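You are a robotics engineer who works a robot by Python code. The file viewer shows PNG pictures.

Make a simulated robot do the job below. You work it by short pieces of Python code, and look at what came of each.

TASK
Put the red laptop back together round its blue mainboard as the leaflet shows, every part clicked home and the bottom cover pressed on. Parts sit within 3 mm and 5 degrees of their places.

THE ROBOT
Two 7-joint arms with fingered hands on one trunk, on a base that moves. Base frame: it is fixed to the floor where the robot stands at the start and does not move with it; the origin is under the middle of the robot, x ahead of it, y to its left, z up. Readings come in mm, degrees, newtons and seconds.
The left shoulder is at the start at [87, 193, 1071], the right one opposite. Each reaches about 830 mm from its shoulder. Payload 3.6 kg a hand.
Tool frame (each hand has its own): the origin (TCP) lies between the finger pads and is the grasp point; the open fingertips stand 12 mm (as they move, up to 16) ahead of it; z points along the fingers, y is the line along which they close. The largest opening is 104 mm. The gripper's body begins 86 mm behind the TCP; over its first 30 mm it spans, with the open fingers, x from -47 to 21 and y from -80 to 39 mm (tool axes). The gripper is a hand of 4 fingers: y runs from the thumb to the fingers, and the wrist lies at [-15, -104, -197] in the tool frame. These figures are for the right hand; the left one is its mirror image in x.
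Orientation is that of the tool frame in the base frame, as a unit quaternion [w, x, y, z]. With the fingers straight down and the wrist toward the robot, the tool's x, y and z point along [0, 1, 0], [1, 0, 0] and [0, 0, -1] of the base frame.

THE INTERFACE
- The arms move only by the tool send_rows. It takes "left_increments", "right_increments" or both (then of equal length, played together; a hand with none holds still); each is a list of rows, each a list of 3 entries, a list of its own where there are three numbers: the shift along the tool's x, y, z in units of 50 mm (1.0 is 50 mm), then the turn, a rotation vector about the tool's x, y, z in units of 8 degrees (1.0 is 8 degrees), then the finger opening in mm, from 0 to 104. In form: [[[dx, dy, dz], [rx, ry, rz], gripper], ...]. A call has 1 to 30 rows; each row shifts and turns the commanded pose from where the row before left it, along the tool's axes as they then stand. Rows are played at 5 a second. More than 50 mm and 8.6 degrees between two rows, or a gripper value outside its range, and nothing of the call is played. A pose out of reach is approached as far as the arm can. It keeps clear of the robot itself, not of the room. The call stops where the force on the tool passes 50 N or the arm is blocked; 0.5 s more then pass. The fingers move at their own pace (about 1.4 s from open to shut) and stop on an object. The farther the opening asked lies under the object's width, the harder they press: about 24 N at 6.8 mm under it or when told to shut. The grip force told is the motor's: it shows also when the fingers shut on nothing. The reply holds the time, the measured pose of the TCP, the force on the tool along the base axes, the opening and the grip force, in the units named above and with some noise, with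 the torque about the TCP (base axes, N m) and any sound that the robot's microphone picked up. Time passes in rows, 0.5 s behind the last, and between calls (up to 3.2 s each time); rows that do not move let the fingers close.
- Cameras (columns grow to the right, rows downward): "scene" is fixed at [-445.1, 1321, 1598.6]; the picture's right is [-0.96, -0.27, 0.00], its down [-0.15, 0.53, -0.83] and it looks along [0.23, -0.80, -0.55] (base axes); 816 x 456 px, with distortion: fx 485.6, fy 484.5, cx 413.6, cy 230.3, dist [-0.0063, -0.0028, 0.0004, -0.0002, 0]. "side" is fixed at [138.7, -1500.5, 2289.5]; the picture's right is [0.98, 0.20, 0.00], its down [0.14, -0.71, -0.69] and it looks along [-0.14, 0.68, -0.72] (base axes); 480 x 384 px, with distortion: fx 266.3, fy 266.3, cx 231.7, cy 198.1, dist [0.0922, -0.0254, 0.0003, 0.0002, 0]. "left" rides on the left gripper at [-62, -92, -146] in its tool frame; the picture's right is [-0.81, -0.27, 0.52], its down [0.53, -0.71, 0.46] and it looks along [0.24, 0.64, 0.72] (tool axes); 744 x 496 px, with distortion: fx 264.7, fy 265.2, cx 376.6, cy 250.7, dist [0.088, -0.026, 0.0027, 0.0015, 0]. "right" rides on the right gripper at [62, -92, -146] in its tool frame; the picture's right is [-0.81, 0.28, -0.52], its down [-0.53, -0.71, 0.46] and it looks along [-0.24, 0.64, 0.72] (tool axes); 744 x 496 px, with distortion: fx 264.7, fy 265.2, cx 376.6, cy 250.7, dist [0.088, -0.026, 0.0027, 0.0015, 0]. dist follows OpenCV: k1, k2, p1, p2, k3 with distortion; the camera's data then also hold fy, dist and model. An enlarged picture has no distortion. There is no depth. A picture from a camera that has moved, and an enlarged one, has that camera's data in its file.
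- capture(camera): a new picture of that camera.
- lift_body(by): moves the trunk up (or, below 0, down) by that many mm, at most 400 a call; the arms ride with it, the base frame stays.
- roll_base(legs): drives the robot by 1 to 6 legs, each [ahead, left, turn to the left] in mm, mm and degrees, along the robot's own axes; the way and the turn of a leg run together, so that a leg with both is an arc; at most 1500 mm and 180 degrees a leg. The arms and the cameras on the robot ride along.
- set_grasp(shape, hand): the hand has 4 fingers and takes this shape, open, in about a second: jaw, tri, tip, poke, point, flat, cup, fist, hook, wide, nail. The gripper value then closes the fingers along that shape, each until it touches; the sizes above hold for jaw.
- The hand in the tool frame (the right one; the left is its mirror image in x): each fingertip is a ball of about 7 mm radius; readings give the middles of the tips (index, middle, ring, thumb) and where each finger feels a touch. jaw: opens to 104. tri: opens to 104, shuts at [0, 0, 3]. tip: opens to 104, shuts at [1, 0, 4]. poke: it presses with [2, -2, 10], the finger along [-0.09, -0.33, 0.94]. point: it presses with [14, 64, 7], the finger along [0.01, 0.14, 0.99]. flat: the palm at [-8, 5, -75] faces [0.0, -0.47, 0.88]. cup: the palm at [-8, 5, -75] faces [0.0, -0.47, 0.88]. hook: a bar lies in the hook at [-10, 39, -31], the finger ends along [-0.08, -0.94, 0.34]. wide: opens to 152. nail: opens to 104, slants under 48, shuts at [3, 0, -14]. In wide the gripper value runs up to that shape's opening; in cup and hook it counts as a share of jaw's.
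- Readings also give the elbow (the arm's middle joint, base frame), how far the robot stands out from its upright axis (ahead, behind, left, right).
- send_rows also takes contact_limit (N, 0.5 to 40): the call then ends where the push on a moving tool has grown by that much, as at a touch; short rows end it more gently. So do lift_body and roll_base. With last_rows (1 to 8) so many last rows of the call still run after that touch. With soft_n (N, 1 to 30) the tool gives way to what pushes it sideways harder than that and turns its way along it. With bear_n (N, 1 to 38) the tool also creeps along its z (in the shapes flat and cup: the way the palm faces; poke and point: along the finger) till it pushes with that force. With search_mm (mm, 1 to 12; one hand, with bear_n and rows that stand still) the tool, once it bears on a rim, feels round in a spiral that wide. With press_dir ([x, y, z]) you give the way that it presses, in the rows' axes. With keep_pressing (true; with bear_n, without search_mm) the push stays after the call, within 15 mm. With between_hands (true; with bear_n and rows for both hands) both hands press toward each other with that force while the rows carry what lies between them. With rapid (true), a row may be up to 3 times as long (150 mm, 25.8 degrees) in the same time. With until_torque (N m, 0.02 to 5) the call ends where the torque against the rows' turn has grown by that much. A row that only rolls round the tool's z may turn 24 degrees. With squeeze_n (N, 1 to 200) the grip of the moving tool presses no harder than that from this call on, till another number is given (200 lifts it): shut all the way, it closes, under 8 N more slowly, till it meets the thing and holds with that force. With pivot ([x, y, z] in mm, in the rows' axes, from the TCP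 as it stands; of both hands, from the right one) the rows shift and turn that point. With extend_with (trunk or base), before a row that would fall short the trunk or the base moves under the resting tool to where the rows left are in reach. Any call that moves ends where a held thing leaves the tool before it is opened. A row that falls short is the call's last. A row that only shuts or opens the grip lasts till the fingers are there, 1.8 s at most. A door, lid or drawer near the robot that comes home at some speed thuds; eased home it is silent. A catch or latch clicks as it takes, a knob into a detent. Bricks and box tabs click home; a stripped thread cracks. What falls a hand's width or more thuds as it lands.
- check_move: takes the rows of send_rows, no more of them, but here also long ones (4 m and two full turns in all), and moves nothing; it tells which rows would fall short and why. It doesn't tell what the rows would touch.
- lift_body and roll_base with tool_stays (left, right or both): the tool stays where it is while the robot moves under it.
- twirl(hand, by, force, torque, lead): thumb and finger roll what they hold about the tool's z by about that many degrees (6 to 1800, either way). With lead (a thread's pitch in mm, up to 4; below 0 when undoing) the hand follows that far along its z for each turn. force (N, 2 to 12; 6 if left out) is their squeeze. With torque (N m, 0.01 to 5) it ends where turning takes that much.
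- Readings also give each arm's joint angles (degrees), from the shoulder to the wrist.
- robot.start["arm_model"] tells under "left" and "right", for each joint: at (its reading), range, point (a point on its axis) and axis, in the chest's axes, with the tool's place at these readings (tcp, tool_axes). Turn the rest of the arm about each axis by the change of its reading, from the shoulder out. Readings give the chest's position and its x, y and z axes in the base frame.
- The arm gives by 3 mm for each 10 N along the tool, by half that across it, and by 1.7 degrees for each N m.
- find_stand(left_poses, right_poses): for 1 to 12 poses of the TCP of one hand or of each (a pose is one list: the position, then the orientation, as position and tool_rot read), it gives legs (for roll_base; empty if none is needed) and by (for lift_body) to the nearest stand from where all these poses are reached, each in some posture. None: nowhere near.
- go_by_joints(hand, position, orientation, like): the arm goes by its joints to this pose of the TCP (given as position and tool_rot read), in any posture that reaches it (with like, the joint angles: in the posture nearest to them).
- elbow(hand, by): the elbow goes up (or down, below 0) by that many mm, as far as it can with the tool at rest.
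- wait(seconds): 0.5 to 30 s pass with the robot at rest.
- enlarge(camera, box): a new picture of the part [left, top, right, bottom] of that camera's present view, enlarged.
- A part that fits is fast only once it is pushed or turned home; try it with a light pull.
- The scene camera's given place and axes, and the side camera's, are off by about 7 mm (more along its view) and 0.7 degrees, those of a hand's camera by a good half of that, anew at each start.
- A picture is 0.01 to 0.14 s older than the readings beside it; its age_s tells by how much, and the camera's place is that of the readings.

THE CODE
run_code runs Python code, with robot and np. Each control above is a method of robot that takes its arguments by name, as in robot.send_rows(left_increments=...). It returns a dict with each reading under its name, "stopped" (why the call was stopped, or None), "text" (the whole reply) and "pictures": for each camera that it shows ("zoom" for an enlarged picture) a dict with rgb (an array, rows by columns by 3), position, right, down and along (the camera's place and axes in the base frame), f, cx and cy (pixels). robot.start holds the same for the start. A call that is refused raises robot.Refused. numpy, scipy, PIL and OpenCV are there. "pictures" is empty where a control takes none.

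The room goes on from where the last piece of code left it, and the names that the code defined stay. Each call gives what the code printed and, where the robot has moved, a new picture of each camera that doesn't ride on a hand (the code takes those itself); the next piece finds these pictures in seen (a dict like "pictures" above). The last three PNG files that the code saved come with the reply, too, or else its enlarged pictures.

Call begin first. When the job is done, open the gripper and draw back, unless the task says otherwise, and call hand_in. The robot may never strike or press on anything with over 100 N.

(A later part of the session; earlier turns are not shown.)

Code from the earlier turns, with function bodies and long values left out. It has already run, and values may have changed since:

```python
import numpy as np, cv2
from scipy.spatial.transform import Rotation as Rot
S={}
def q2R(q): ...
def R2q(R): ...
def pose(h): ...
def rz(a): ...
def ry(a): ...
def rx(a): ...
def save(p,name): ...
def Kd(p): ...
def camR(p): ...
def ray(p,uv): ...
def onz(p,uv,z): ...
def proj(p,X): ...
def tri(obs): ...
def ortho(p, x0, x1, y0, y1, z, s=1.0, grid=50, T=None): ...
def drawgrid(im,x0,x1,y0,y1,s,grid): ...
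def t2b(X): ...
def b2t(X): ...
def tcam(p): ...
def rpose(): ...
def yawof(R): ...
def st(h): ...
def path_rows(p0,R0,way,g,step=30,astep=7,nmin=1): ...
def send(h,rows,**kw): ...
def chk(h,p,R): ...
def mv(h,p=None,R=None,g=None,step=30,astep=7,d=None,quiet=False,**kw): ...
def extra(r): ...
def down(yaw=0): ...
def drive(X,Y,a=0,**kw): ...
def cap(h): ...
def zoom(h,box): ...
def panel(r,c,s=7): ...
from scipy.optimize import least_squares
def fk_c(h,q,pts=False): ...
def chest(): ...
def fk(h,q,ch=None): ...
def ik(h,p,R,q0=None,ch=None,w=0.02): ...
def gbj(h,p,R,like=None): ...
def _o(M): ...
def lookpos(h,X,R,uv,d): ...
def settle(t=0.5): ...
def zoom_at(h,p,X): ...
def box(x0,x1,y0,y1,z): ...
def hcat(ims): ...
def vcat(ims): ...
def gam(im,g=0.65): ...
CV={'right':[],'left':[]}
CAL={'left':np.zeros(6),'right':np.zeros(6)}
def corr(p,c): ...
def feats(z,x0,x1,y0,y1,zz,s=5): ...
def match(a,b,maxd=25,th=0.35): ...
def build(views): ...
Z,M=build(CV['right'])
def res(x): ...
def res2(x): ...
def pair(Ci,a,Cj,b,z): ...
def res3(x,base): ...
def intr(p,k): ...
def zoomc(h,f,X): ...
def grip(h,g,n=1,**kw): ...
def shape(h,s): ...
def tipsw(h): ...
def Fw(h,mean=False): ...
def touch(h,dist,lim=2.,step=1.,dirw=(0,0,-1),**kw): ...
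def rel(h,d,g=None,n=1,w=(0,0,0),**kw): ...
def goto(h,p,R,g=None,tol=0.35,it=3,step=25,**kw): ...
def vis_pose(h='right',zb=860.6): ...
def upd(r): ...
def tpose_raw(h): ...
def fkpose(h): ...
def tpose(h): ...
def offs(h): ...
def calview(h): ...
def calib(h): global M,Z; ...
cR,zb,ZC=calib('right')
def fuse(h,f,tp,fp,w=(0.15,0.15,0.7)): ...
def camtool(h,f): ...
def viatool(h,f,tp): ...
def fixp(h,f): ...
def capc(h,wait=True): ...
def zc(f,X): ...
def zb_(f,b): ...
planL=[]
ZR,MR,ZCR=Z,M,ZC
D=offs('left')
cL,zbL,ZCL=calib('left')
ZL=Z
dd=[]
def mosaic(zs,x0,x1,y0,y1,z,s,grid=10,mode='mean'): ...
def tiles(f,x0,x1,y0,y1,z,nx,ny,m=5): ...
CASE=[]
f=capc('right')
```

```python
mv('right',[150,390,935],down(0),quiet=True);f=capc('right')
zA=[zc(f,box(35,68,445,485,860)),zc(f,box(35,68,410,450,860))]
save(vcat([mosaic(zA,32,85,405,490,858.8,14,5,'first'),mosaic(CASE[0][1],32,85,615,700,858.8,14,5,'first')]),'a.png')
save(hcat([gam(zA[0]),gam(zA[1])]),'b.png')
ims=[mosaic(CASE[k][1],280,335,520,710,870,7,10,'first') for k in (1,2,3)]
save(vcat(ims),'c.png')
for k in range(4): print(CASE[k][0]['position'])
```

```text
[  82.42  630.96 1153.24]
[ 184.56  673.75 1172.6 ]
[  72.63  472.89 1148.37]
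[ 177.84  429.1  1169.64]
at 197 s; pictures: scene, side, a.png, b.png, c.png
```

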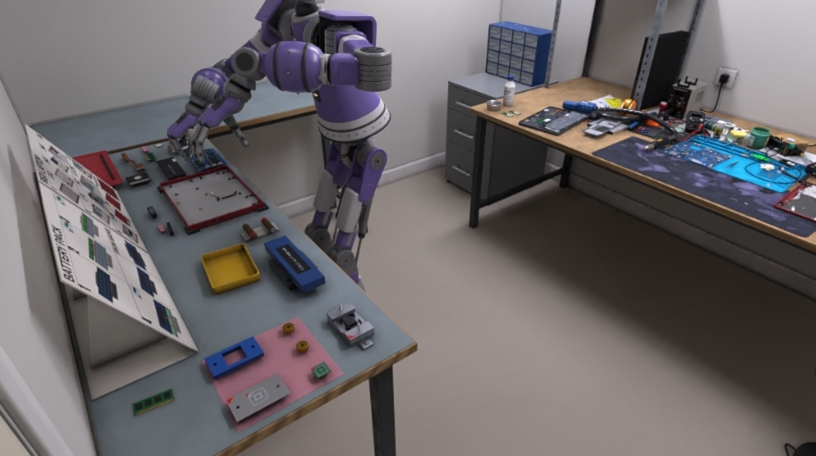

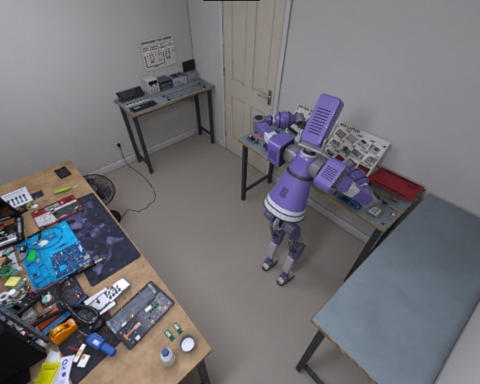

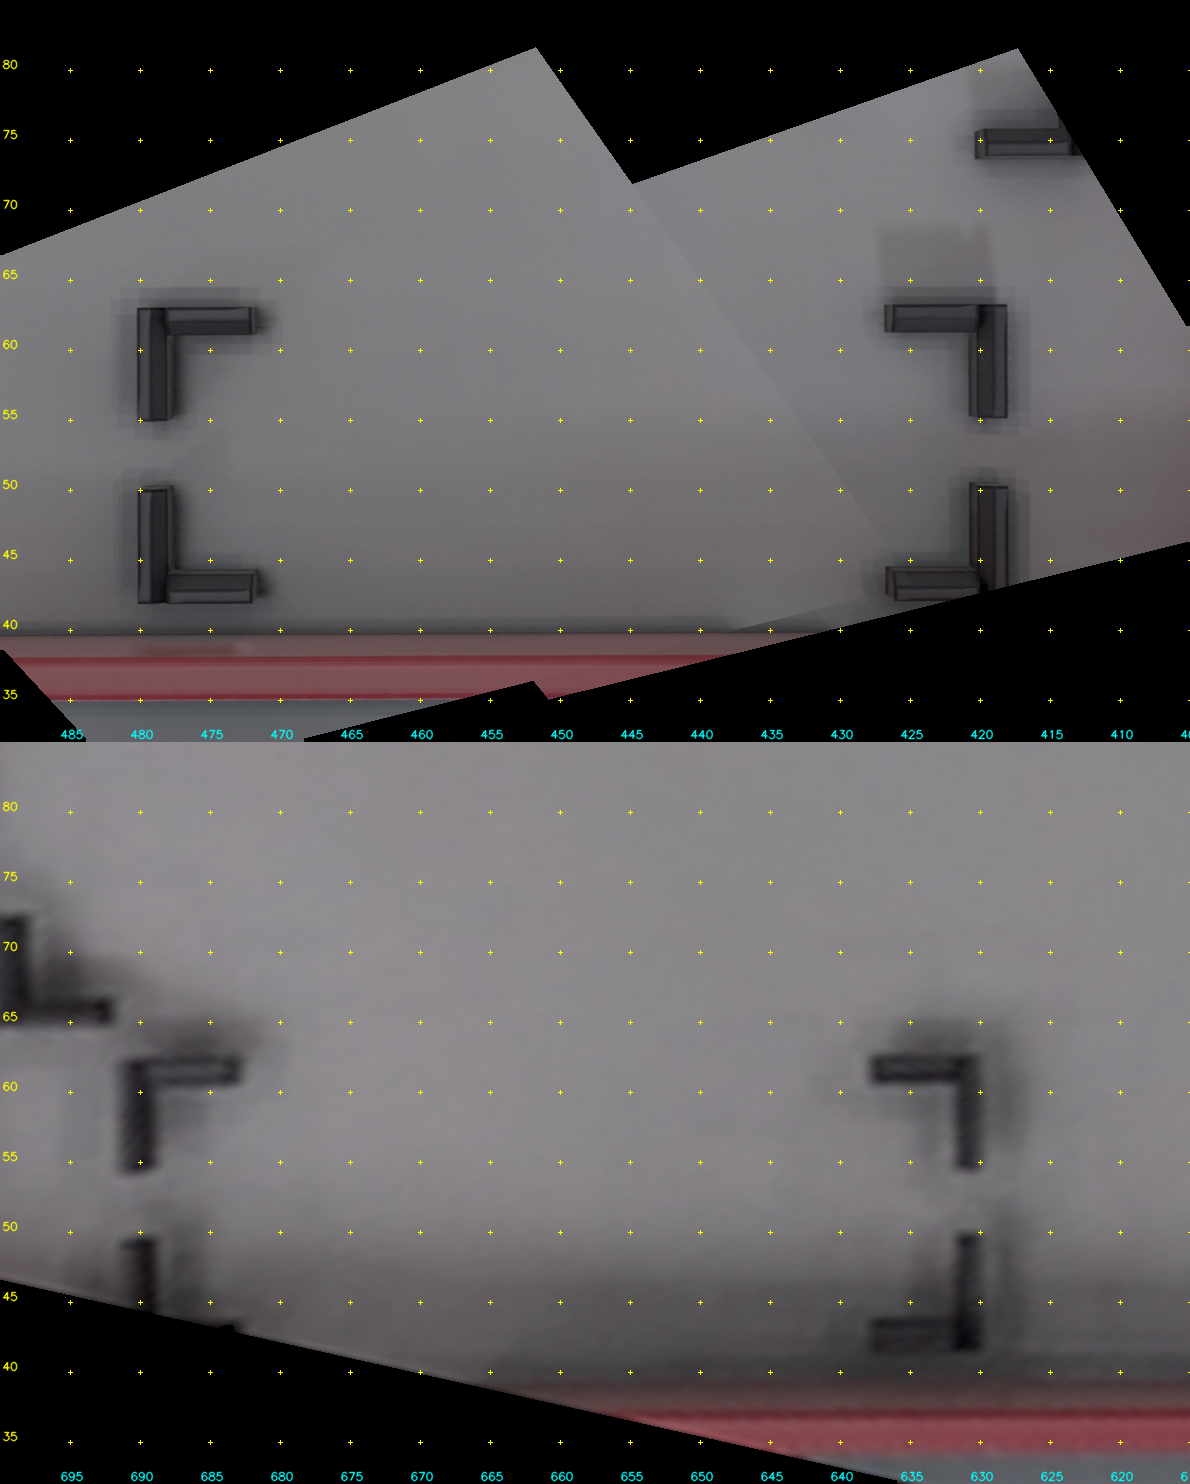

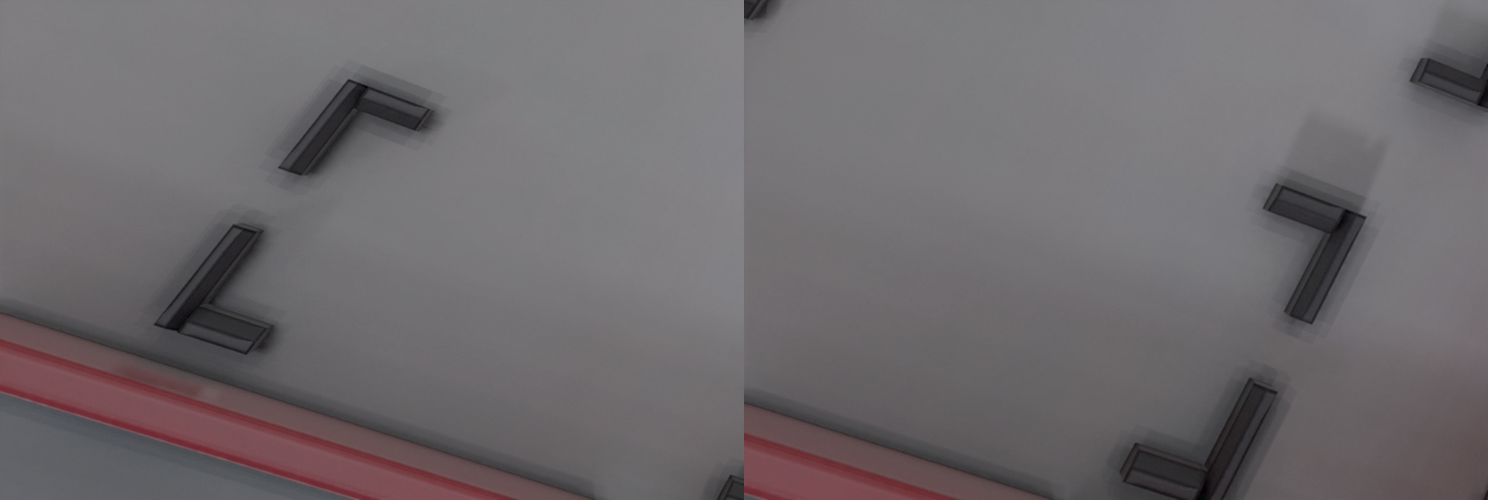

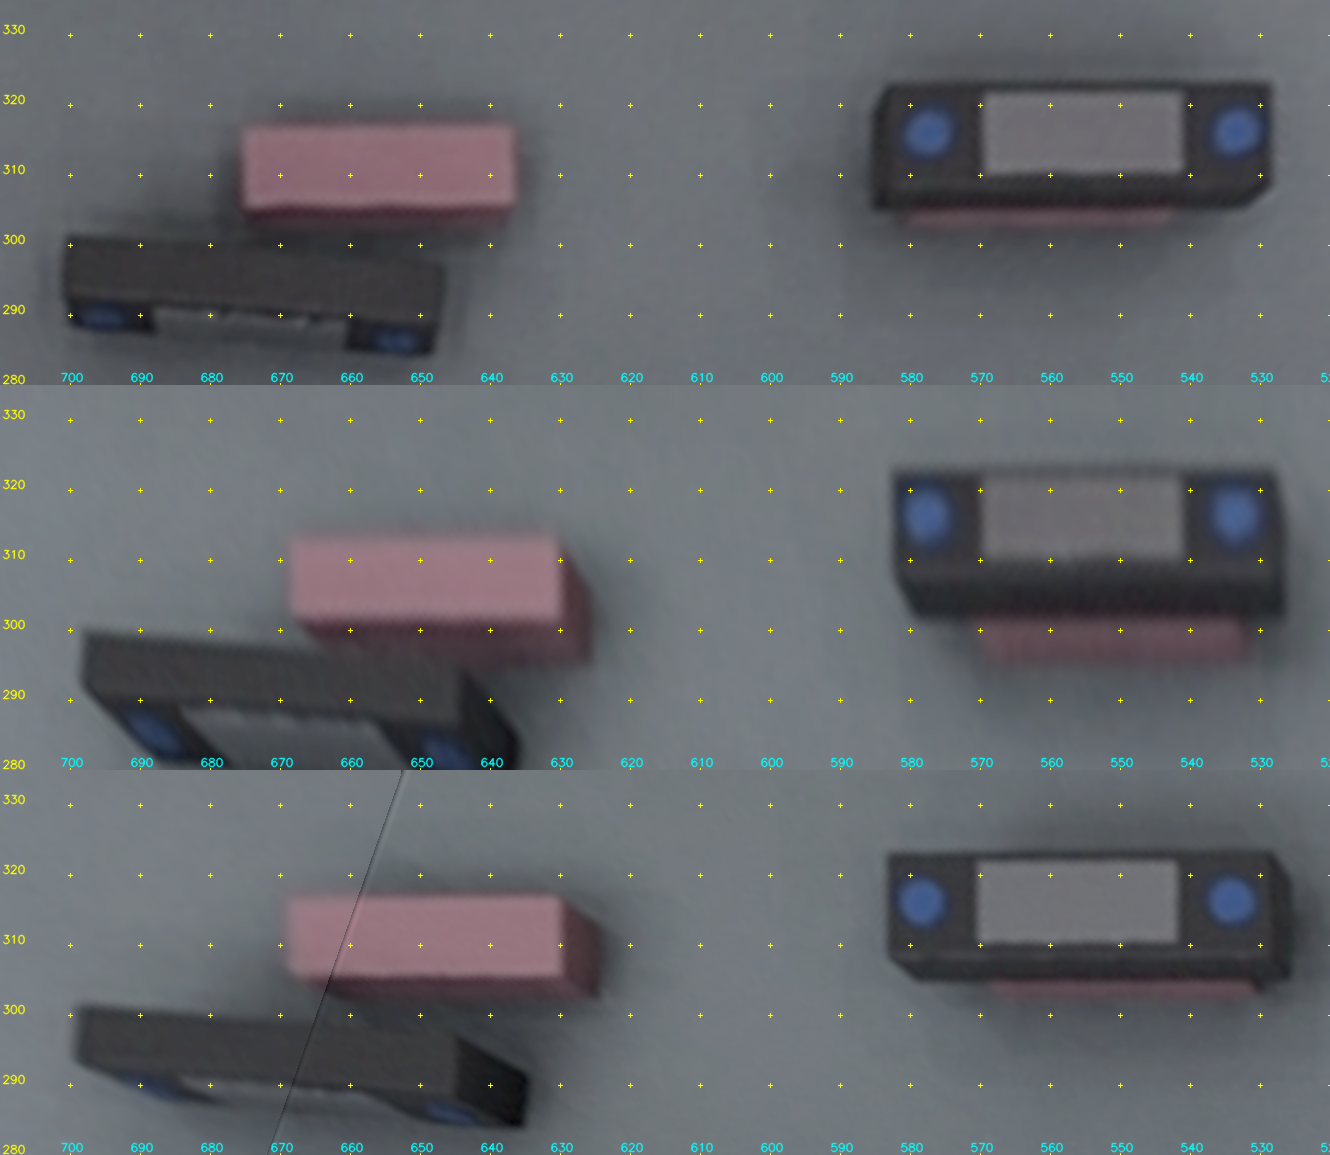

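```python
def chest_at(X,Y,dz=0):
    c,C=chest();x,y,h=rpose();return c+np.array([X-x,Y-y,dz]),C
Q0={'right':[70,50,-55,95,70,-70,0],'left':[70,50,-55,95,70,-70,0]}
def reach(h,poses,X,Y):
    for p,R in poses:
        q,e,m=ik(h,np.array(p,float),R,Q0[h],chest_at(X,Y));print('  ',p,'%.0f'%yawof(R),q.round(0),'err %.1f margin %.0f'%(e,m))
for X,Y in((-230,560),(-200,620)):
    print(X,Y);reach('right',[([316,556,871],down(90)),([52,449,870],down(90)),([52,660,870],down(90)),([295,673,868],ry(45)@down(90)),([295,673,868],ry(-45)@down(90)),([295,673,868],ry(0)@down(90))],X,Y)
    reach('left',[([316,556,871],down(-90)),([52,449,870],down(-90)),([52,660,870],down(-90)),([295,673,868],ry(45)@down(-90)),([295,673,868],ry(-45)@down(-90))],X,Y)
print(S['stands out'],chest())
```

```text
-230 560
   [316, 556, 871] 90 [ 71.  10. -56.  47.  82. -69. -70.] err 0.0 margin 33
   [52, 449, 870] 90 [ 48.  60. -68. 123.  74. -50. -39.] err 0.0 margin 21
   [52, 660, 870] 90 [ 56.  22. -78. 112.  50. -61. -10.] err 0.0 margin 32
   [295, 673, 868] 90 [ 78. -12. -49.  11.  89. -77. -60.] err 76.7 margin 9
   [295, 673, 868] 90 [ 60.  14. -77.  83.  19. -34. -24.] err 0.0 margin 37
   [295, 673, 868] 90 [ 72.  -4. -59.  39.  78. -63. -63.] err 0.1 margin 19
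   [316, 556, 871] -90 [ 71.  10. -56.  48.  82. -68. -69.] err 0.0 margin 33
   [52, 449, 870] -90 [ 56.  21. -78. 111.  50. -61.  -9.] err 0.0 margin 33
   [52, 660, 870] -90 [ 49.  59. -69. 124.  73. -50. -37.] err 0.0 margin 20
   [295, 673, 868] -90 [ 79.   7. -45.  11.  84. -95. -75.] err 59.9 margin 9
   [295, 673, 868] -90 [ 63.  49. -81.  96.  48. -15. -46.] err 0.0 margin 48
-200 620
   [316, 556, 871] 90 [ 66.  23. -56.  64.  85. -70. -66.] err 0.0 margin 45
   [52, 449, 870] 90 [ 44.  73. -69. 126.  83. -43. -50.] err 0.0 margin 18
   [52, 660, 870] 90 [ 51.  34. -77. 123.  49. -60. -11.] err 0.0 margin 21
   [295, 673, 868] 90 [ 78.  -8. -48.  11.  88. -86. -64.] err 51.7 margin 9
   [295, 673, 868] 90 [ 55.  25. -74.  96.  18. -35. -25.] err 0.0 margin 48
   [295, 673, 868] 90 [ 67.  12. -62.  64.  78. -64. -54.] err 0.0 margin 35
   [316, 556, 871] -90 [ 69.   8. -61.  56.  79. -64. -58.] err 0.0 margin 31
   [52, 449, 870] -90 [ 55.  11. -82. 107.  43. -63.  -2.] err 0.0 margin 34
   [52, 660, 870] -90 [ 49.  50. -73. 128.  58. -53. -21.] err 0.0 margin 16
   [295, 673, 868] -90 [ 78.   2. -46.  11.  85. -95. -71.] err 42.7 margin 9
   [295, 673, 868] -90 [ 53.  43. -71. 103.  30. -26. -35.] err 0.0 margin 41
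[536.0, 260.0, 560.0, 437.0] (array([-306.71,  491.9 , 1281.7 ]), array([[ 0.96,  0.  ,  0.26],
       [-0.  ,  1.  , -0.  ],
       [-0.26,  0.  ,  0.96]]))
at 197 s; pictures: none, as the robot has not moved
```

```python
mv('right',[120,330,1040],down(30),quiet=True)
mv('left',[60,800,1080],down(-20),quiet=True)
drive(-215,560)
lib11=r'''
def tipmid(h):
    T=np.array(S[h+'_fingertips']); return (T[0]+T[3])/2
def goto(h,p,R,g=None,tol=0.45,it=2,step=25,say=True,**kw):
    p=np.array(p,float)
    r=mv(h,p,R,g=g,step=step,quiet=True,**kw)
    for i in range(it):
        if r['stopped']: break
        p1,R1=tpose(h)
        if np.linalg.norm(p1-p)<tol and np.degrees(np.linalg.norm(Rot.from_matrix(R1.T@R).as_rotvec()))<0.25: break
        r=mv(h,p,R,quiet=True,**kw)
    p1,R1=tpose(h)
    if say: print('goto',h,p1,'err',p1-p,np.degrees(Rot.from_matrix(R1@R.T).as_rotvec()),'open',S[h+'_opening'],'F',Fw(h),r['stopped'] or '')
    return r
def extra(r):
    skip=('time:','left_position','left_tool_rot','left_ft','left_moment','left_opening','left_finger_f','left_fingertips','left_shape','left_joint','left_elbow','right_position','right_tool_rot','right_ft','right_moment','right_opening','right_finger_f','right_fingertips','right_shape','right_joint','right_elbow','trunk travel','robot x','stands out','chest ','left joints allow','right joints allow','stopped in')
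    return ' | '.join(l for l in r['text'].split('\n') if not l.startswith(skip))
def hs(h,r=None):
    p,R=tpose(h);T=np.array(S[h+'_fingertips'])
    print(h,p,'yaw %.1f'%yawof(R),'open',S[h+'_opening'],'gf',S[h+'_finger_force'],'F',Fw(h,True),'idx',T[0],'th',T[3],'|',(str(r['stopped'] or '')[:120]+' '+extra(r)) if r else '')
def wire(im,p,P,col=(0,255,0),closed=True):
    uv=proj(p,np.array(P,float));im=np.ascontiguousarray(im)
    cv2.polylines(im,[np.round(uv*16).astype(np.int32)],closed,col,1,cv2.LINE_AA,4);return im
def rect(c,lx,ly,yaw=0):
    return np.array(c,float)+np.array([[lx,ly,0],[lx,-ly,0],[-lx,-ly,0],[-lx,ly,0]])/2@rz(yaw).T
def around(c,r,rz_=None):
    c=np.array(c,float);rz_=r*0.3 if rz_ is None else rz_
    rx_,ry_=(r,r) if np.isscalar(r) else r
    return [c+[a*rx_,b*ry_,d*rz_] for a in(-1,1) for b in(-1,1) for d in(-1,1)]
'''
open('lib11.py','w').write(lib11); exec(lib11)
grip('right',74,squeeze_n=200)
goto('right',[316,556,930],down(90))
hs('right')
f=capc('right');z=zc(f,around([316,556,869.5],(25,45),5))
save(hcat([gam(f),wire(gam(z),z,rect([316.2,555.8,869.5],16,56))]),'a.png')
```

```text
base [-213.51  558.     -0.25] None 
goto right [317.08 555.23 930.56] err [ 1.08 -0.77  0.56] [ 0.13 -0.13  0.04] open 74.2 F [-0.03 -0.78  0.3 ] 
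right [317.08 555.23 930.56] yaw 90.0 open 74.2 gf 0.0 F [-0.03 -0.78  0.3 ] idx [ 0.3 43.9  4.2] th [ -0.4 -44.7   3.4] |
at 206 s; pictures: scene, side, a.png
```

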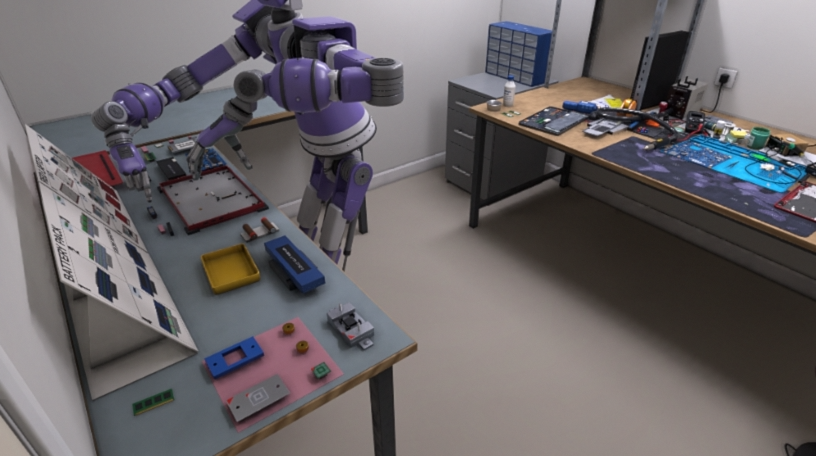

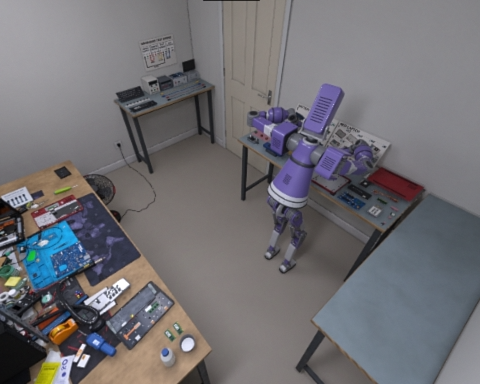

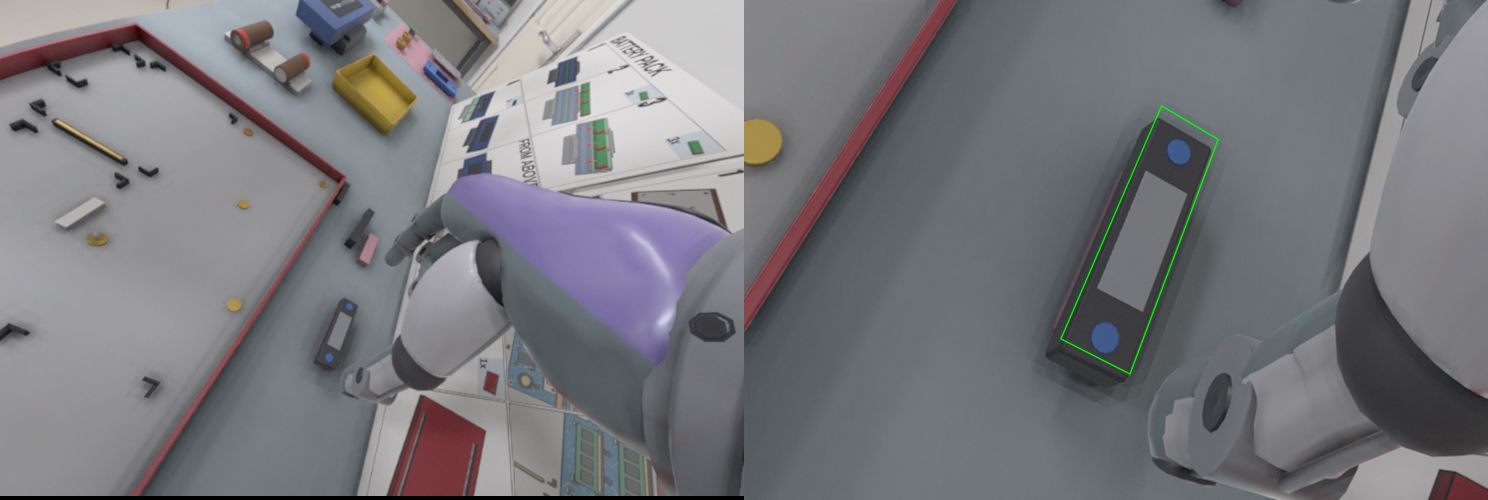

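```python
lib12=r'''
def blob(p,X,z,kind,r=7,s=10):
    im=ortho(p,X[0]-r,X[0]+r,X[1]-r,X[1]+r,z,s,0).astype(float)
    if (im.sum(-1)==0).mean()>0.15: return None
    Rr,Gg,B=im[...,0],im[...,1],im[...,2]
    sc={'blue':B-Rr,'gold':Rr-B,'white':im.sum(-1),'dark':-im.sum(-1),'green':Gg-Rr}[kind]
    sc=cv2.GaussianBlur(sc,(0,0),1.0)
    hi=np.percentile(sc,92);lo=np.percentile(sc,30)
    if hi-lo<8: return None
    m=(sc>(hi+lo)/2).astype(np.uint8)
    cs,_=cv2.findContours(m,cv2.RETR_EXTERNAL,cv2.CHAIN_APPROX_NONE)
    c=cv2.convexHull(max(cs,key=cv2.contourArea));mo=cv2.moments(c)
    return np.array([X[0]+r-mo['m01']/mo['m00']/s,X[1]+r-mo['m10']/mo['m00']/s,z])
def best(zs,X):
    b=None
    for p in zs:
        uv=proj(p,np.array(X,float));H,W=p['rgb'].shape[:2]
        m=min(uv[0],uv[1],W-uv[0],H-uv[1])
        if m>5 and (b is None or m>b[0]): b=(m,p)
    return None if b is None else b[1]
def triblob(views,X,kind,r=7):
    obs=[];pts=[]
    for zs in views:
        p=best(zs,X)
        if p is None: continue
        b=blob(p,X,X[2],kind,r)
        if b is not None: obs.append((p,proj(p,b)));pts.append(b[:2])
    if len(obs)<2: return pts
    T,e=tri(obs);return T,np.round(e,2),np.array(pts).round(1).tolist()
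'''
open('lib12.py','w').write(lib12); exec(lib12)
zd=[zc(f,around([240,540,860],20)),zc(f,around([197,618,860],20))]
V=[c[1] for c in CASE]
for X in ([316,578,869.5],[316,534,869.5]): print(triblob(V,X,'blue'),blob(z,X,869.5,'blue'))
for X in ([240.5,540,860],[197,618,860],[153.5,696,860],[240,696.5,860],[153.5,539.5,860]):
    p=best(zd,X); print(triblob(V,X,'gold',8),None if p is None else blob(p,X,860,'gold',8))
print(tpose_raw('right')[0],fkpose('right')[0],f['tp'][0],camtool('right',cap('right'))[0])
```

```text
(array([316.36, 577.78, 869.89]), array([0.92, 0.51, 0.65, 0.25]), [[317.1, 578.6], [316.3, 577.2], [316.6, 577.2], [316.4, 578.2]]) [316.33 575.78 869.5 ]
(array([316.13, 534.02, 870.16]), array([0.68, 0.56, 0.56, 0.29]), [[316.6, 534.5], [315.9, 533.4], [317.0, 533.7], [316.7, 534.5]]) [316.55 531.82 869.5 ]
(array([239.14, 539.56, 860.62]), array([0.71, 0.4 , 0.33, 0.14]), [[239.8, 540.0], [239.0, 538.9], [239.5, 539.4], [239.1, 539.8]]) [239.59 537.58 860.  ]
(array([195.77, 617.34, 861.1 ]), array([0.9 , 0.35, 0.54, 0.35]), [[196.8, 618.0], [195.6, 616.8], [196.1, 617.3], [195.5, 618.1]]) [196.28 615.29 860.  ]
(array([152.41, 694.81, 862.95]), array([0.35, 0.35]), [[153.0, 695.8], [152.2, 694.7]]) None
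(array([238.28, 695.2 , 861.37]), array([0.62, 0.32, 0.56, 0.24]), [[239.3, 696.1], [238.3, 695.0], [238.9, 695.6], [238.5, 696.7]]) None
(array([153.02, 539.19, 860.62]), array([0.79, 0.27, 0.28, 0.48]), [[153.7, 539.6], [152.9, 538.6], [153.1, 539.1], [152.5, 539.3]]) None
[317.28 556.34 930.4 ] [316.32 555.02 929.74] [316.49 555.37 929.91] [316.53 556.07 930.23]
at 206 s; pictures: 488_zoom.png, 489_zoom.png
```

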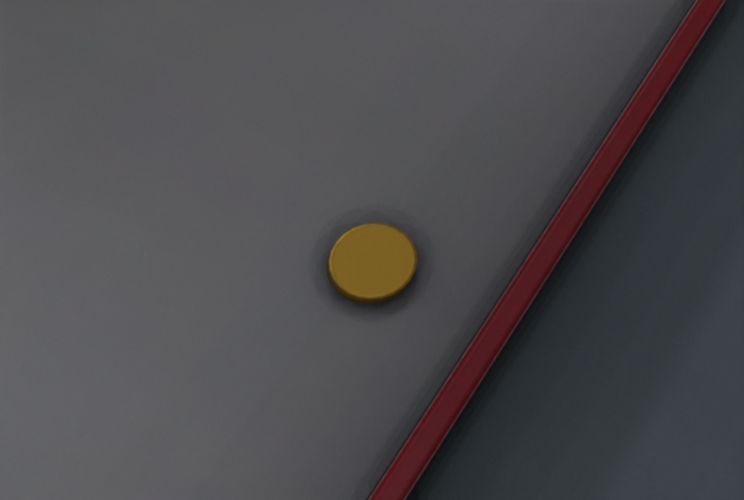

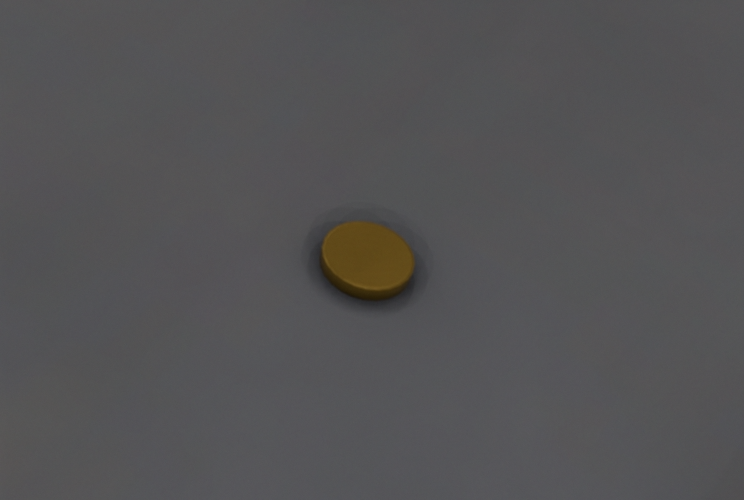

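```python
lib13=r'''
from scipy.ndimage import map_coordinates
def chan(p,kind):
    key='_ch_'+kind
    if key in p and p[key][0] is p['rgb']: return p[key][1]
    im=gam(p['rgb']).astype(np.float32);R_,G_,B_=im[...,0],im[...,1],im[...,2];L=(R_+G_+B_)/3
    neg=kind.startswith('-');k=kind.lstrip('-')
    c={'bright':L,'dark':-L,'blue':B_-R_,'gold':R_-B_,'green':G_-(R_+B_)/2,'red':R_-G_}[k]
    c=cv2.GaussianBlur(-c if neg else c,(0,0),1.0);p[key]=(p['rgb'],c);return c
def circ(c,r,n=20): return np.array(c,float)+np.array([[r*np.cos(a),r*np.sin(a),0] for a in np.arange(n)*2*np.pi/n])
def solid(c,lx,ly,z0,z1): return np.vstack([rect([c[0],c[1],z0],lx,ly),rect([c[0],c[1],z1],lx,ly)])
def guides(c,lx,ly,H=3.5,cl=0.42,t=2.0,L=6.0,ch=1.1,chh=1.6,kind='dark',z0=0):
    out=[]
    for sx in(-1,1):
        for sy in(-1,1):
            a=lx/2+cl;b=ly/2+cl;prof=[(0,0),(t,0),(t,H),(ch,H),(0,H-chh)]
            out.append((np.array([[c[0]+sx*(a+u),c[1]+sy*y,z0+w] for u,w in prof for y in(b-L,b)]),kind,'g'))
            out.append((np.array([[c[0]+sx*x,c[1]+sy*(b+u),z0+w] for u,w in prof for x in(a-L,a+t)]),kind,'g'))
    return out
def Tof(x): return Rot.from_rotvec(np.radians(x[3:6])).as_matrix(),np.array(x[:3])
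def samples(p,model,R,t,ds=1.0):
    out=[];hulls=[]
    for pr in model:
        uv=proj(p,pr[0]@R.T+t);idx=cv2.convexHull(uv.astype(np.float32),returnPoints=False).ravel();hulls.append((idx,uv))
    H,W=p['rgb'].shape[:2]
    for k,pr in enumerate(model):
        idx,uv=hulls[k];cen=uv[idx].mean(0)
        if cen[0]<-1500 or cen[1]<-1500 or cen[0]>W+1500 or cen[1]>H+1500: continue
        for a,b in zip(idx,np.roll(idx,-1)):
            A,B=pr[0][a],pr[0][b];Ln=np.linalg.norm(B-A);n=max(1,int(Ln/max(ds,Ln/40)))
            e=uv[b]-uv[a]
            if np.linalg.norm(e)<2: continue
            nn=np.array([e[1],-e[0]])/np.linalg.norm(e)
            if nn@((uv[a]+uv[b])/2-cen)<0: nn=-nn
            for s in (np.arange(n)+0.5)/n:
                X=A+s*(B-A);u=uv[a]+s*e
                if not(6<u[0]<W-6 and 6<u[1]<H-6): continue
                if len(pr)>2:
                    if any(j!=k and len(model[j])>2 and cv2.pointPolygonTest(hulls[j][1][hulls[j][0]].astype(np.float32),(float(u[0]+3*nn[0]),float(u[1]+3*nn[1])),False)>=0 for j in range(len(model))): continue
                out.append((X,nn,pr[1],k,a,b,s))
    return out
def measure(p,model,R,t,rng,gmin=2.0,mask=None):
    sm=samples(p,model,R,t)
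    if not sm: return None
    X=np.array([s[0] for s in sm]);N=np.array([s[1] for s in sm]);Wd=X@R.T+t;U=proj(p,Wd)
    sc=p['f']/((Wd-p['position'])@camR(p)[:,2]);m=max(3,int(rng*np.median(sc)));ks=np.arange(-m-1,m+2)
    off=np.zeros(len(X));gr=np.zeros(len(X));kinds=np.array([s[2] for s in sm])
    for kd in set(kinds):
        I=np.where(kinds==kd)[0];c=chan(p,kd);pr=0
        for tt in(-1.5,0,1.5):
            P=U[I,None,:]+ks[None,:,None]*N[I,None,:]+tt*np.c_[-N[I,1],N[I,0]][:,None,:]
            pr=pr+map_coordinates(c,[P[...,1],P[...,0]],order=1,mode='nearest')/3
        g=(pr[:,:-2]-pr[:,2:])/2;gw=g*(1-0.3*(ks[1:-1]/m)**2);j=gw.argmax(1);ii=np.arange(len(I));jc=np.clip(j,1,g.shape[1]-2)
        a,b,c_=g[ii,jc-1],g[ii,jc],g[ii,jc+1];den=a-2*b+c_;d=np.clip(np.where(den<-1e-6,0.5*(a-c_)/np.minimum(den,-1e-6),0),-1,1)
        off[I]=ks[1:-1][jc]+d;gr[I]=np.where(j==jc,b,0)
    ok=gr>gmin
    if mask is not None: ok&=mask(X)
    if not ok.any(): return None
    return dict(p=p,X=X[ok],N=N[ok],U=(U+off[:,None]*N)[ok],sc=sc[ok],w=np.minimum(gr[ok]/6,1),sm=[s for s,o in zip(sm,ok) if o])
def efit(views,model,x0,sig=(5,5,0.01,0.01,0.01,3),rngs=(3,2,1.2,0.7,0.5),gmin=2.0,mask=None,say=True,R0=None):
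    x0=np.array(x0,float);x=x0.copy();sig=np.array(sig,float);R0=np.eye(3) if R0 is None else R0
    def TT(x):
        R,t=Tof(x);return R@R0,t
    for rng in rngs:
        R,t=TT(x);ms=[m for m in(measure(p,model,R,t,rng,gmin,mask) for p in views) if m]
        if not ms: print('no edges');return x
        def res(x):
            R,t=TT(x)
            r=[((proj(m['p'],m['X']@R.T+t)-m['U'])*m['N']).sum(1)/m['sc']*m['w'] for m in ms]
            r=np.concatenate(r);fs=max(rng/4,0.12)
            return np.r_[np.sign(r)*fs*np.sqrt(np.log1p((r/fs)**2)),0.3*(x-x0)/sig]
        s=least_squares(res,x,x_scale=np.minimum(sig,1));x=s.x
    if say: print('efit',x,'n',len(s.fun)-6,'med %.2f'%np.median(np.abs(s.fun[:-6])))
    return x
def draw(p,model,x,col=(0,255,0),im=None,R0=None):
    im=np.ascontiguousarray(gam(p) if im is None else im);R,t=Tof(np.array(x,float))
    if R0 is not None: R=R@R0
    for pr in model:
        uv=proj(p,pr[0]@R.T+t)
        if np.abs(uv).max()>1e4: continue
        h=cv2.convexHull(uv.astype(np.float32));cv2.polylines(im,[np.round(h*16).astype(np.int32)],True,col,1,cv2.LINE_AA,4)
    return im
'''
open('lib13.py','w').write(lib13); exec(lib13)
SPK=[(circ([0,22,0],3.2),'blue'),(circ([0,-22,0],3.2),'blue'),(rect([0,0,0],11.6,28.4),'bright')]
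xs=efit([z],SPK,[316.4,553.8,869.8,0,0,0])
im=draw(z,SPK,xs)
for H in (3,3.5,4,4.5):
    print(H);Gd=guides([0,0],66,66,H=H)
    for k in (0,1,2,3):
        vs=[p for p in CASE[k][1] if best([p],[198,450,859]) or best([p],[165,483,859]) or best([p],[231,417,859]) or best([p],[231,483,859])]
        x=efit(vs,Gd,[198,449.8,859,0,0,0])
save(hcat([im,draw(vs[0],Gd,x)]),'a.png')
```

```text
efit [316.49 553.59 869.8   -0.     0.     0.3 ] n 118 med 0.13
3
efit [198.14 450.83 859.     0.     0.     0.3 ] n 227 med 0.14
efit [197.62 449.62 859.    -0.     0.     0.36] n 239 med 0.14
efit [197.41 449.4  859.    -0.    -0.     0.14] n 450 med 0.09
efit [197.15 449.97 859.     0.    -0.     0.2 ] n 889 med 0.15
3.5
efit [198.56 450.21 859.     0.    -0.     0.29] n 238 med 0.15
efit [197.56 449.59 859.    -0.     0.     0.42] n 239 med 0.14
efit [197.45 449.39 859.    -0.     0.     0.14] n 480 med 0.11
efit [197.25 449.98 859.     0.    -0.     0.25] n 912 med 0.15
4
efit [198.3  450.59 859.     0.     0.     0.29] n 276 med 0.14
efit [197.52 449.48 859.    -0.    -0.     0.42] n 273 med 0.13
efit [197.49 449.38 859.    -0.     0.     0.13] n 507 med 0.10
efit [197.27 449.96 859.     0.    -0.     0.25] n 952 med 0.14
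4.5
efit [198.11 450.79 859.     0.     0.     0.28] n 274 med 0.11
efit [197.47 449.61 859.     0.     0.     0.4 ] n 279 med 0.12
efit [197.45 449.38 859.    -0.    -0.     0.14] n 520 med 0.08
efit [197.27 449.93 859.     0.    -0.     0.25] n 957 med 0.12
at 206 s; pictures: a.png
```

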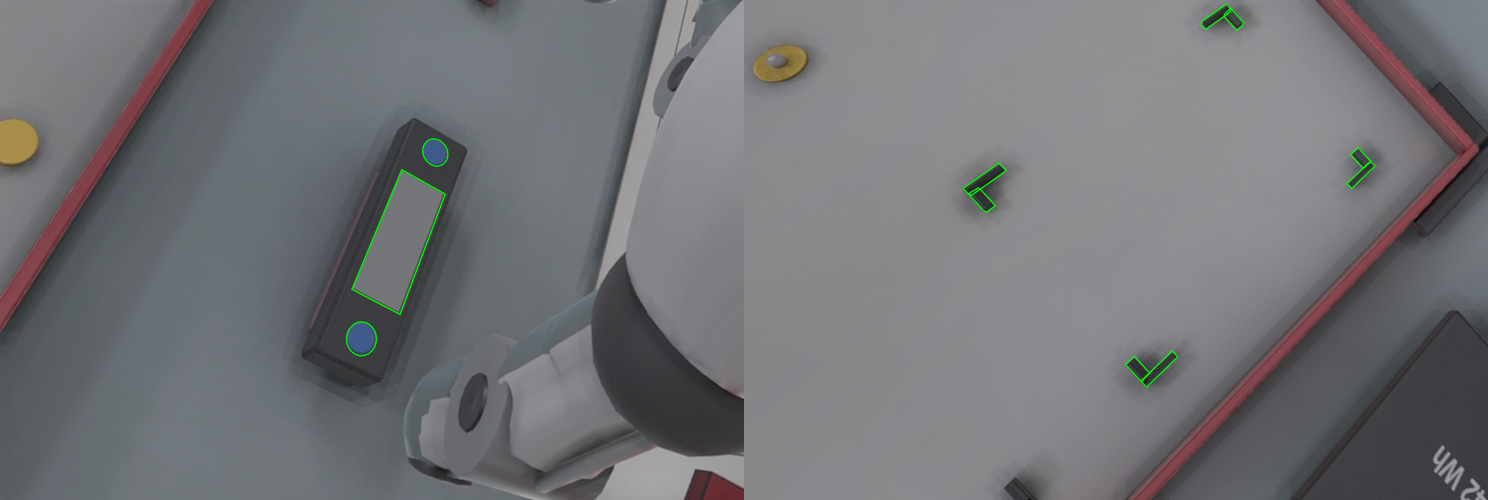

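```python
def score(views,model,x):
    R,t=Tof(x);ms=[m for m in(measure(p,model,R,t,0.7) for p in views) if m]
    r=np.concatenate([((proj(m['p'],m['X']@R.T+t)-m['U'])*m['N']).sum(1)/m['sc'] for m in ms]);return np.median(np.abs(r)),np.median(r)
def near(zs,c,r=60): return [p for p in zs if any(best([p],np.array(c)+[a,b,0]) is not None for a in(-r/2,0,r/2) for b in(-r,0,r))]
for H in (4,4.5,5,5.5):
  for chh in (1.2,2.0):
    out=[]
    for k,c in((0,[198,450,859]),(3,[198,450,859]),(2,[198,450,859])):
        vs=near(CASE[k][1],c,40);Gd=guides([0,0],66,66,H=H,chh=chh);x=efit(vs,Gd,c+[0,0,0.2],rngs=(2,1,0.6),say=False);out.append(score(vs,Gd,x))
    print(H,chh,np.array(out).ravel())
```

```text
4 1.2 [ 0.19 -0.12  0.2   0.02  0.1  -0.03]
4 2.0 [ 0.23 -0.16  0.19  0.02  0.12 -0.04]
4.5 1.2 [ 0.12 -0.02  0.17  0.04  0.08  0.01]
4.5 2.0 [ 0.16 -0.03  0.16  0.04  0.1  -0.02]
5 1.2 [0.13 0.07 0.13 0.08 0.07 0.05]
5 2.0 [0.16 0.02 0.14 0.07 0.07 0.04]
5.5 1.2 [0.2  0.17 0.11 0.08 0.13 0.08]
5.5 2.0 [0.17 0.06 0.11 0.08 0.09 0.06]
at 206 s; pictures: none, as the robot has not moved
```

```python
def fitseat(k,c,lx,ly,r):
    vs=near(CASE[k][1],c,r);x=np.array(list(c)+[0,0,0.2])
    x=efit(vs,guides([0,0],lx,ly,H=4.8,chh=1.5),x,rngs=(2,1),say=False)
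    P=[]
    Gd=guides([0,0],lx,ly,H=4.8,chh=1.5)
    for i in range(4):
        xi=efit(vs,Gd[2*i:2*i+2],x,sig=(3,3,.01,.01,.01,.01),rngs=(2,1,0.6),say=False);P.append(xi[:2]-x[:2])
    P=np.array(P);print(k,x[[0,1,5]],'size',lx+(P[2,0]+P[3,0]-P[0,0]-P[1,0])/2,ly+(P[1,1]+P[3,1]-P[0,1]-P[2,1])/2,P.ravel())
fitseat(2,[52.3,449.2,859],16,56,40);fitseat(0,[52,660.3,859],16,56,40)
fitseat(0,[102.8,647.7,859],70,100,60)
fitseat(2,[104.8,497.7,859],58,166,90)
fitseat(2,[198,449.8,859],66,66,40)
DISC=lambda c:(np.vstack([circ([c[0],c[1],0],4.5),circ([c[0],c[1],1.5],4.5)]),'gold')
for k in (0,1,2,3):
  for c in ([239.3,539.5],[196,617.4],[152.8,695.4],[238.7,695.6],[153.2,539.3]):
    p=best(CASE[k][1],c+[860])
    if p is not None: print(k,efit([p],[DISC([0,0])],c+[859,0,0,0],sig=(3,3,.01,.01,.01,.01),rngs=(2,1,.5),say=False)[:2],end=' ')
  print()
```

```text
2 [ 51.79 449.03   0.18] size 15.905368256771201 55.9165917608411 [ 0.13  0.28  0.01 -0.   -0.03 -0.11 -0.02  0.  ]
0 [ 52.05 660.24   0.28] size 15.801056340405609 55.84342929721669 [ 0.12  0.06  0.2  -0.11 -0.06  0.02 -0.01 -0.13]
0 [102.16 647.48   0.27] size 69.87056168008283 99.8231502200702 [ 0.04  0.06  0.06 -0.12 -0.08  0.07 -0.08 -0.1 ]
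2 [103.91 497.36   0.15] size 58.105908467364074 165.54251950273567 [-0.09  0.22 -0.08 -0.25  0.03  0.18  0.02 -0.27]
2 [197.38 449.39   0.14] size 66.04230873448533 66.10839209673216 [-0.02 -0.13 -0.02  0.02  0.02 -0.07  0.02  0.  ]
0 [239.78 540.02] no edges
0 [196.  617.4] 0 [152.99 695.78] no edges
0 [238.7 695.6] 0 [153.71 539.6 ] 
1 [239.03 538.97] 1 [195.68 616.82] 1 [152.28 694.67] 1 [238.4  695.02] 1 [152.94 538.6 ] 
no edges
2 [239.3 539.5] 2 [196.1  617.26] 2 [239.04 695.65] 2 [153.37 539.29] 
3 [239.15 539.75] 3 [195.51 618.06] 3 [238.52 696.8 ] 3 [152.5  539.37]
at 206 s; pictures: none, as the robot has not moved
```

```python
SEAT={'spkR':([-95,-105.3],16,56),'spkL':([-95,105.3],16,56),'drive':([-44.7,92.6],70,100),'bat':([-42.75,-57.1],58,165.6),'fan':([50.6,-105.3],66,66)}
GM={k:guides(c,a,b,H=4.8,chh=1.5) for k,(c,a,b) in SEAT.items()}
DISCS=[DISC(c) for c in([92.8,-15.25],[92.8,140.75],[6.8,-15.25],[6.8,140.75],[49.8,62.75])]
CASEM=sum(GM.values(),[])+DISCS
XC=np.array([146.5,554.6,859,0,0,0.15])
def seatw(name,xc):
    R,t=Tof(xc);return t+R@np.r_[SEAT[name][0],0]
rel('right',[0,-1.4,-35],n=3)
r=rel('right',[0,0,-24],n=6,contact_limit=3);hs('right',r)
r=grip('right',0,squeeze_n=7);hs('right',r)
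r=grip('right',0,n=4);hs('right',r)
f=capc('right');z=zc(f,around([316,556,869.5],(25,45),5))
xs=efit([z],SPK,[316.4,553.8,869.8,0,0,0]);print(f['tp'][0])
save(draw(z,SPK,xs),'a.png')
```

```text
right [316.48 554.68 870.82] yaw 90.0 open 74.2 gf 0.1 F [0.3 0.1 1.5] idx [ 0.3 43.9  4.2] th [ -0.4 -44.7   3.4] |  
right [316.35 555.04 871.2 ] yaw 90.1 open 50.3 gf 7.1 F [ 0.2  -0.11 -0.12] idx [ 0.6 29.6  3.3] th [ -0.1 -36.6   2.6] |  left_mean force: [-0.14, -0.01, 0.03] | right_mean force: [0.21, 0.09, -0.12] | right_touch: [[-0.1, 25.6, 3.9], -, -, [-0.9, -29.9, 2.3]]
right [316.35 555.04 871.2 ] yaw 90.1 open 50.1 gf 7.6 F [ 0.3  -0.12  0.39] idx [ 0.6 29.6  3.3] th [ -0.1 -36.6   2.6] |  left_mean force: [0.11, -0.06, 0.09] | right_mean force: [0.28, 0.17, 0.39] | right_touch: [[-0.2, 25.3, 4.0], -, -, [-0.5, -30.3, 3.1]]
efit [316.73 552.72 869.8   -0.     0.     0.56] n 116 med 0.08
[316.15 555.   871.42]
at 212 s; pictures: scene, side, a.png
```

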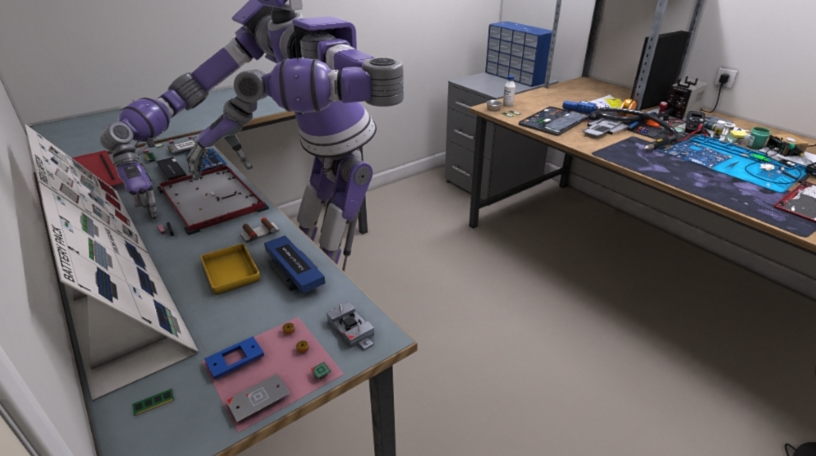

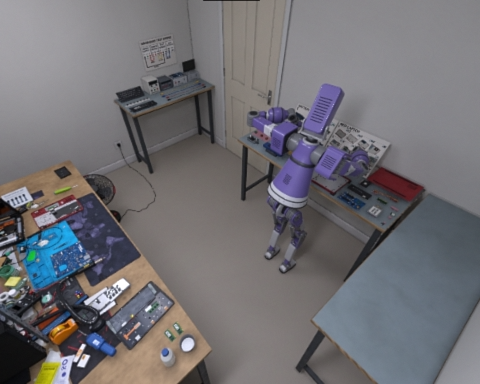

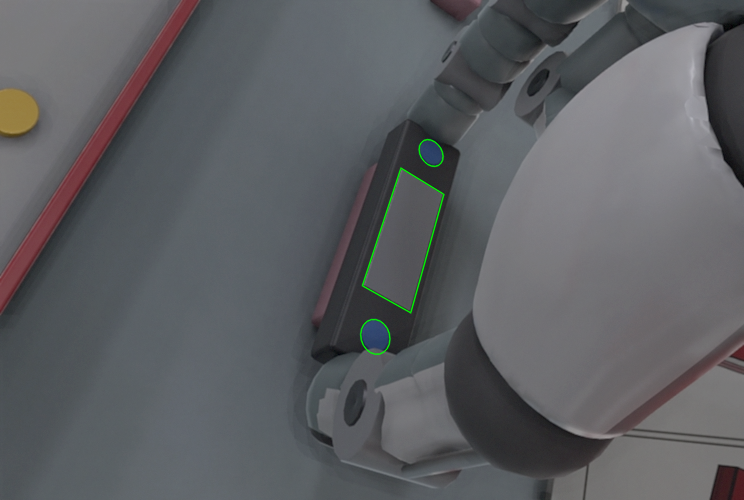

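```python
def intool(f,x):
    p,R=f['tp'];Ro,t=Tof(x);return R.T@(t-p),R.T@Ro
def fromtool(tp,h):
    p,R=tp;return np.r_[p+R@h[0],np.degrees(Rot.from_matrix(R@h[1]).as_rotvec())]
H1=intool(f,xs);print(H1[0])
r=rel('right',[0,0,16],n=3);r=rel('right',[0,0,44],n=3);hs('right',r)
sw=seatw('spkR',XC)
mv('right',[sw[0],sw[1]+2.4,930],down(90),step=25,quiet=True)
r=mv('right',[sw[0],sw[1]+2.4,886],down(90),step=10,quiet=True);hs('right',r)
RL=down(-50);pL=lookpos('left',sw,RL,(590,250),270);print(pL,ik('left',pL,RL))
mv('left',pL,RL,quiet=True)
def both(c,r):
    f=capc('right');g=capc('left',False)
    return f,zc(f,around(c,r,10)),g,zc(g,around(c,r,10))
f,z,g,y=both(sw+[0,0,12],(22,42))
x0=fromtool(f['tp'],H1)
xa=efit([z],SPK,x0,sig=(2,2,.01,2,5,2));xb=efit([y],SPK,x0,sig=(2,2,.01,2,5,2))
sa=efit([z],GM['spkR'],XC,sig=(3,3,.01,.01,.01,.01));sb=efit([y],GM['spkR'],XC,sig=(3,3,.01,.01,.01,.01))
print(x0,xa[:3]-seatw('spkR',sa),xb[:3]-seatw('spkR',sb))
save(hcat([draw(z,SPK,xa,im=draw(z,CASEM,sa,(255,0,0))),draw(y,SPK,xb,im=draw(y,CASEM,sb,(255,0,0)))]),'a.png')
```

```text
[-0.57 -2.29  1.61]
right [317.62 554.17 931.39] yaw 90.0 open 50.1 gf 6.4 F [0.64 0.48 1.1 ] idx [ 0.6 29.6  3.3] th [ -0.1 -36.6   2.6] |  right_touch: [[-0.2, 25.6, 4.4], -, -, [0.3, -30.5, 3.0]]
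right [ 51.26 451.   884.8 ] yaw 90.1 open 49.7 gf 6.8 F [ 0.14 -0.02  0.9 ] idx [ 0.6 29.6  3.3] th [ -0.1 -36.6   2.6] |  right_touch: [[0.2, 26.1, 3.4], -, -, [-0.2, -29.8, 2.4]]
[167.1  542.43 952.68] (array([ 85.05,  37.58, -93.45, 122.59,  42.54, -57.09,  45.12]), 0.01593601622339363, 21.409398116288884)
efit [ 52.21 448.51 883.01  -0.97   3.9    0.42] n 116 med 0.03
efit [ 54.31 448.37 883.01  -1.1   -0.08  -2.92] n 29 med 0.12
efit [147.6  554.02 859.    -0.     0.     0.15] n 80 med 0.07
efit [146.71 554.51 859.     0.     0.     0.15] n 48 med 0.03
[ 52.17 448.56 883.01  -0.43   0.36   0.57] [-0.67  0.04 24.01] [ 2.32 -0.6  24.01]
at 222 s; pictures: scene, side, a.png
```

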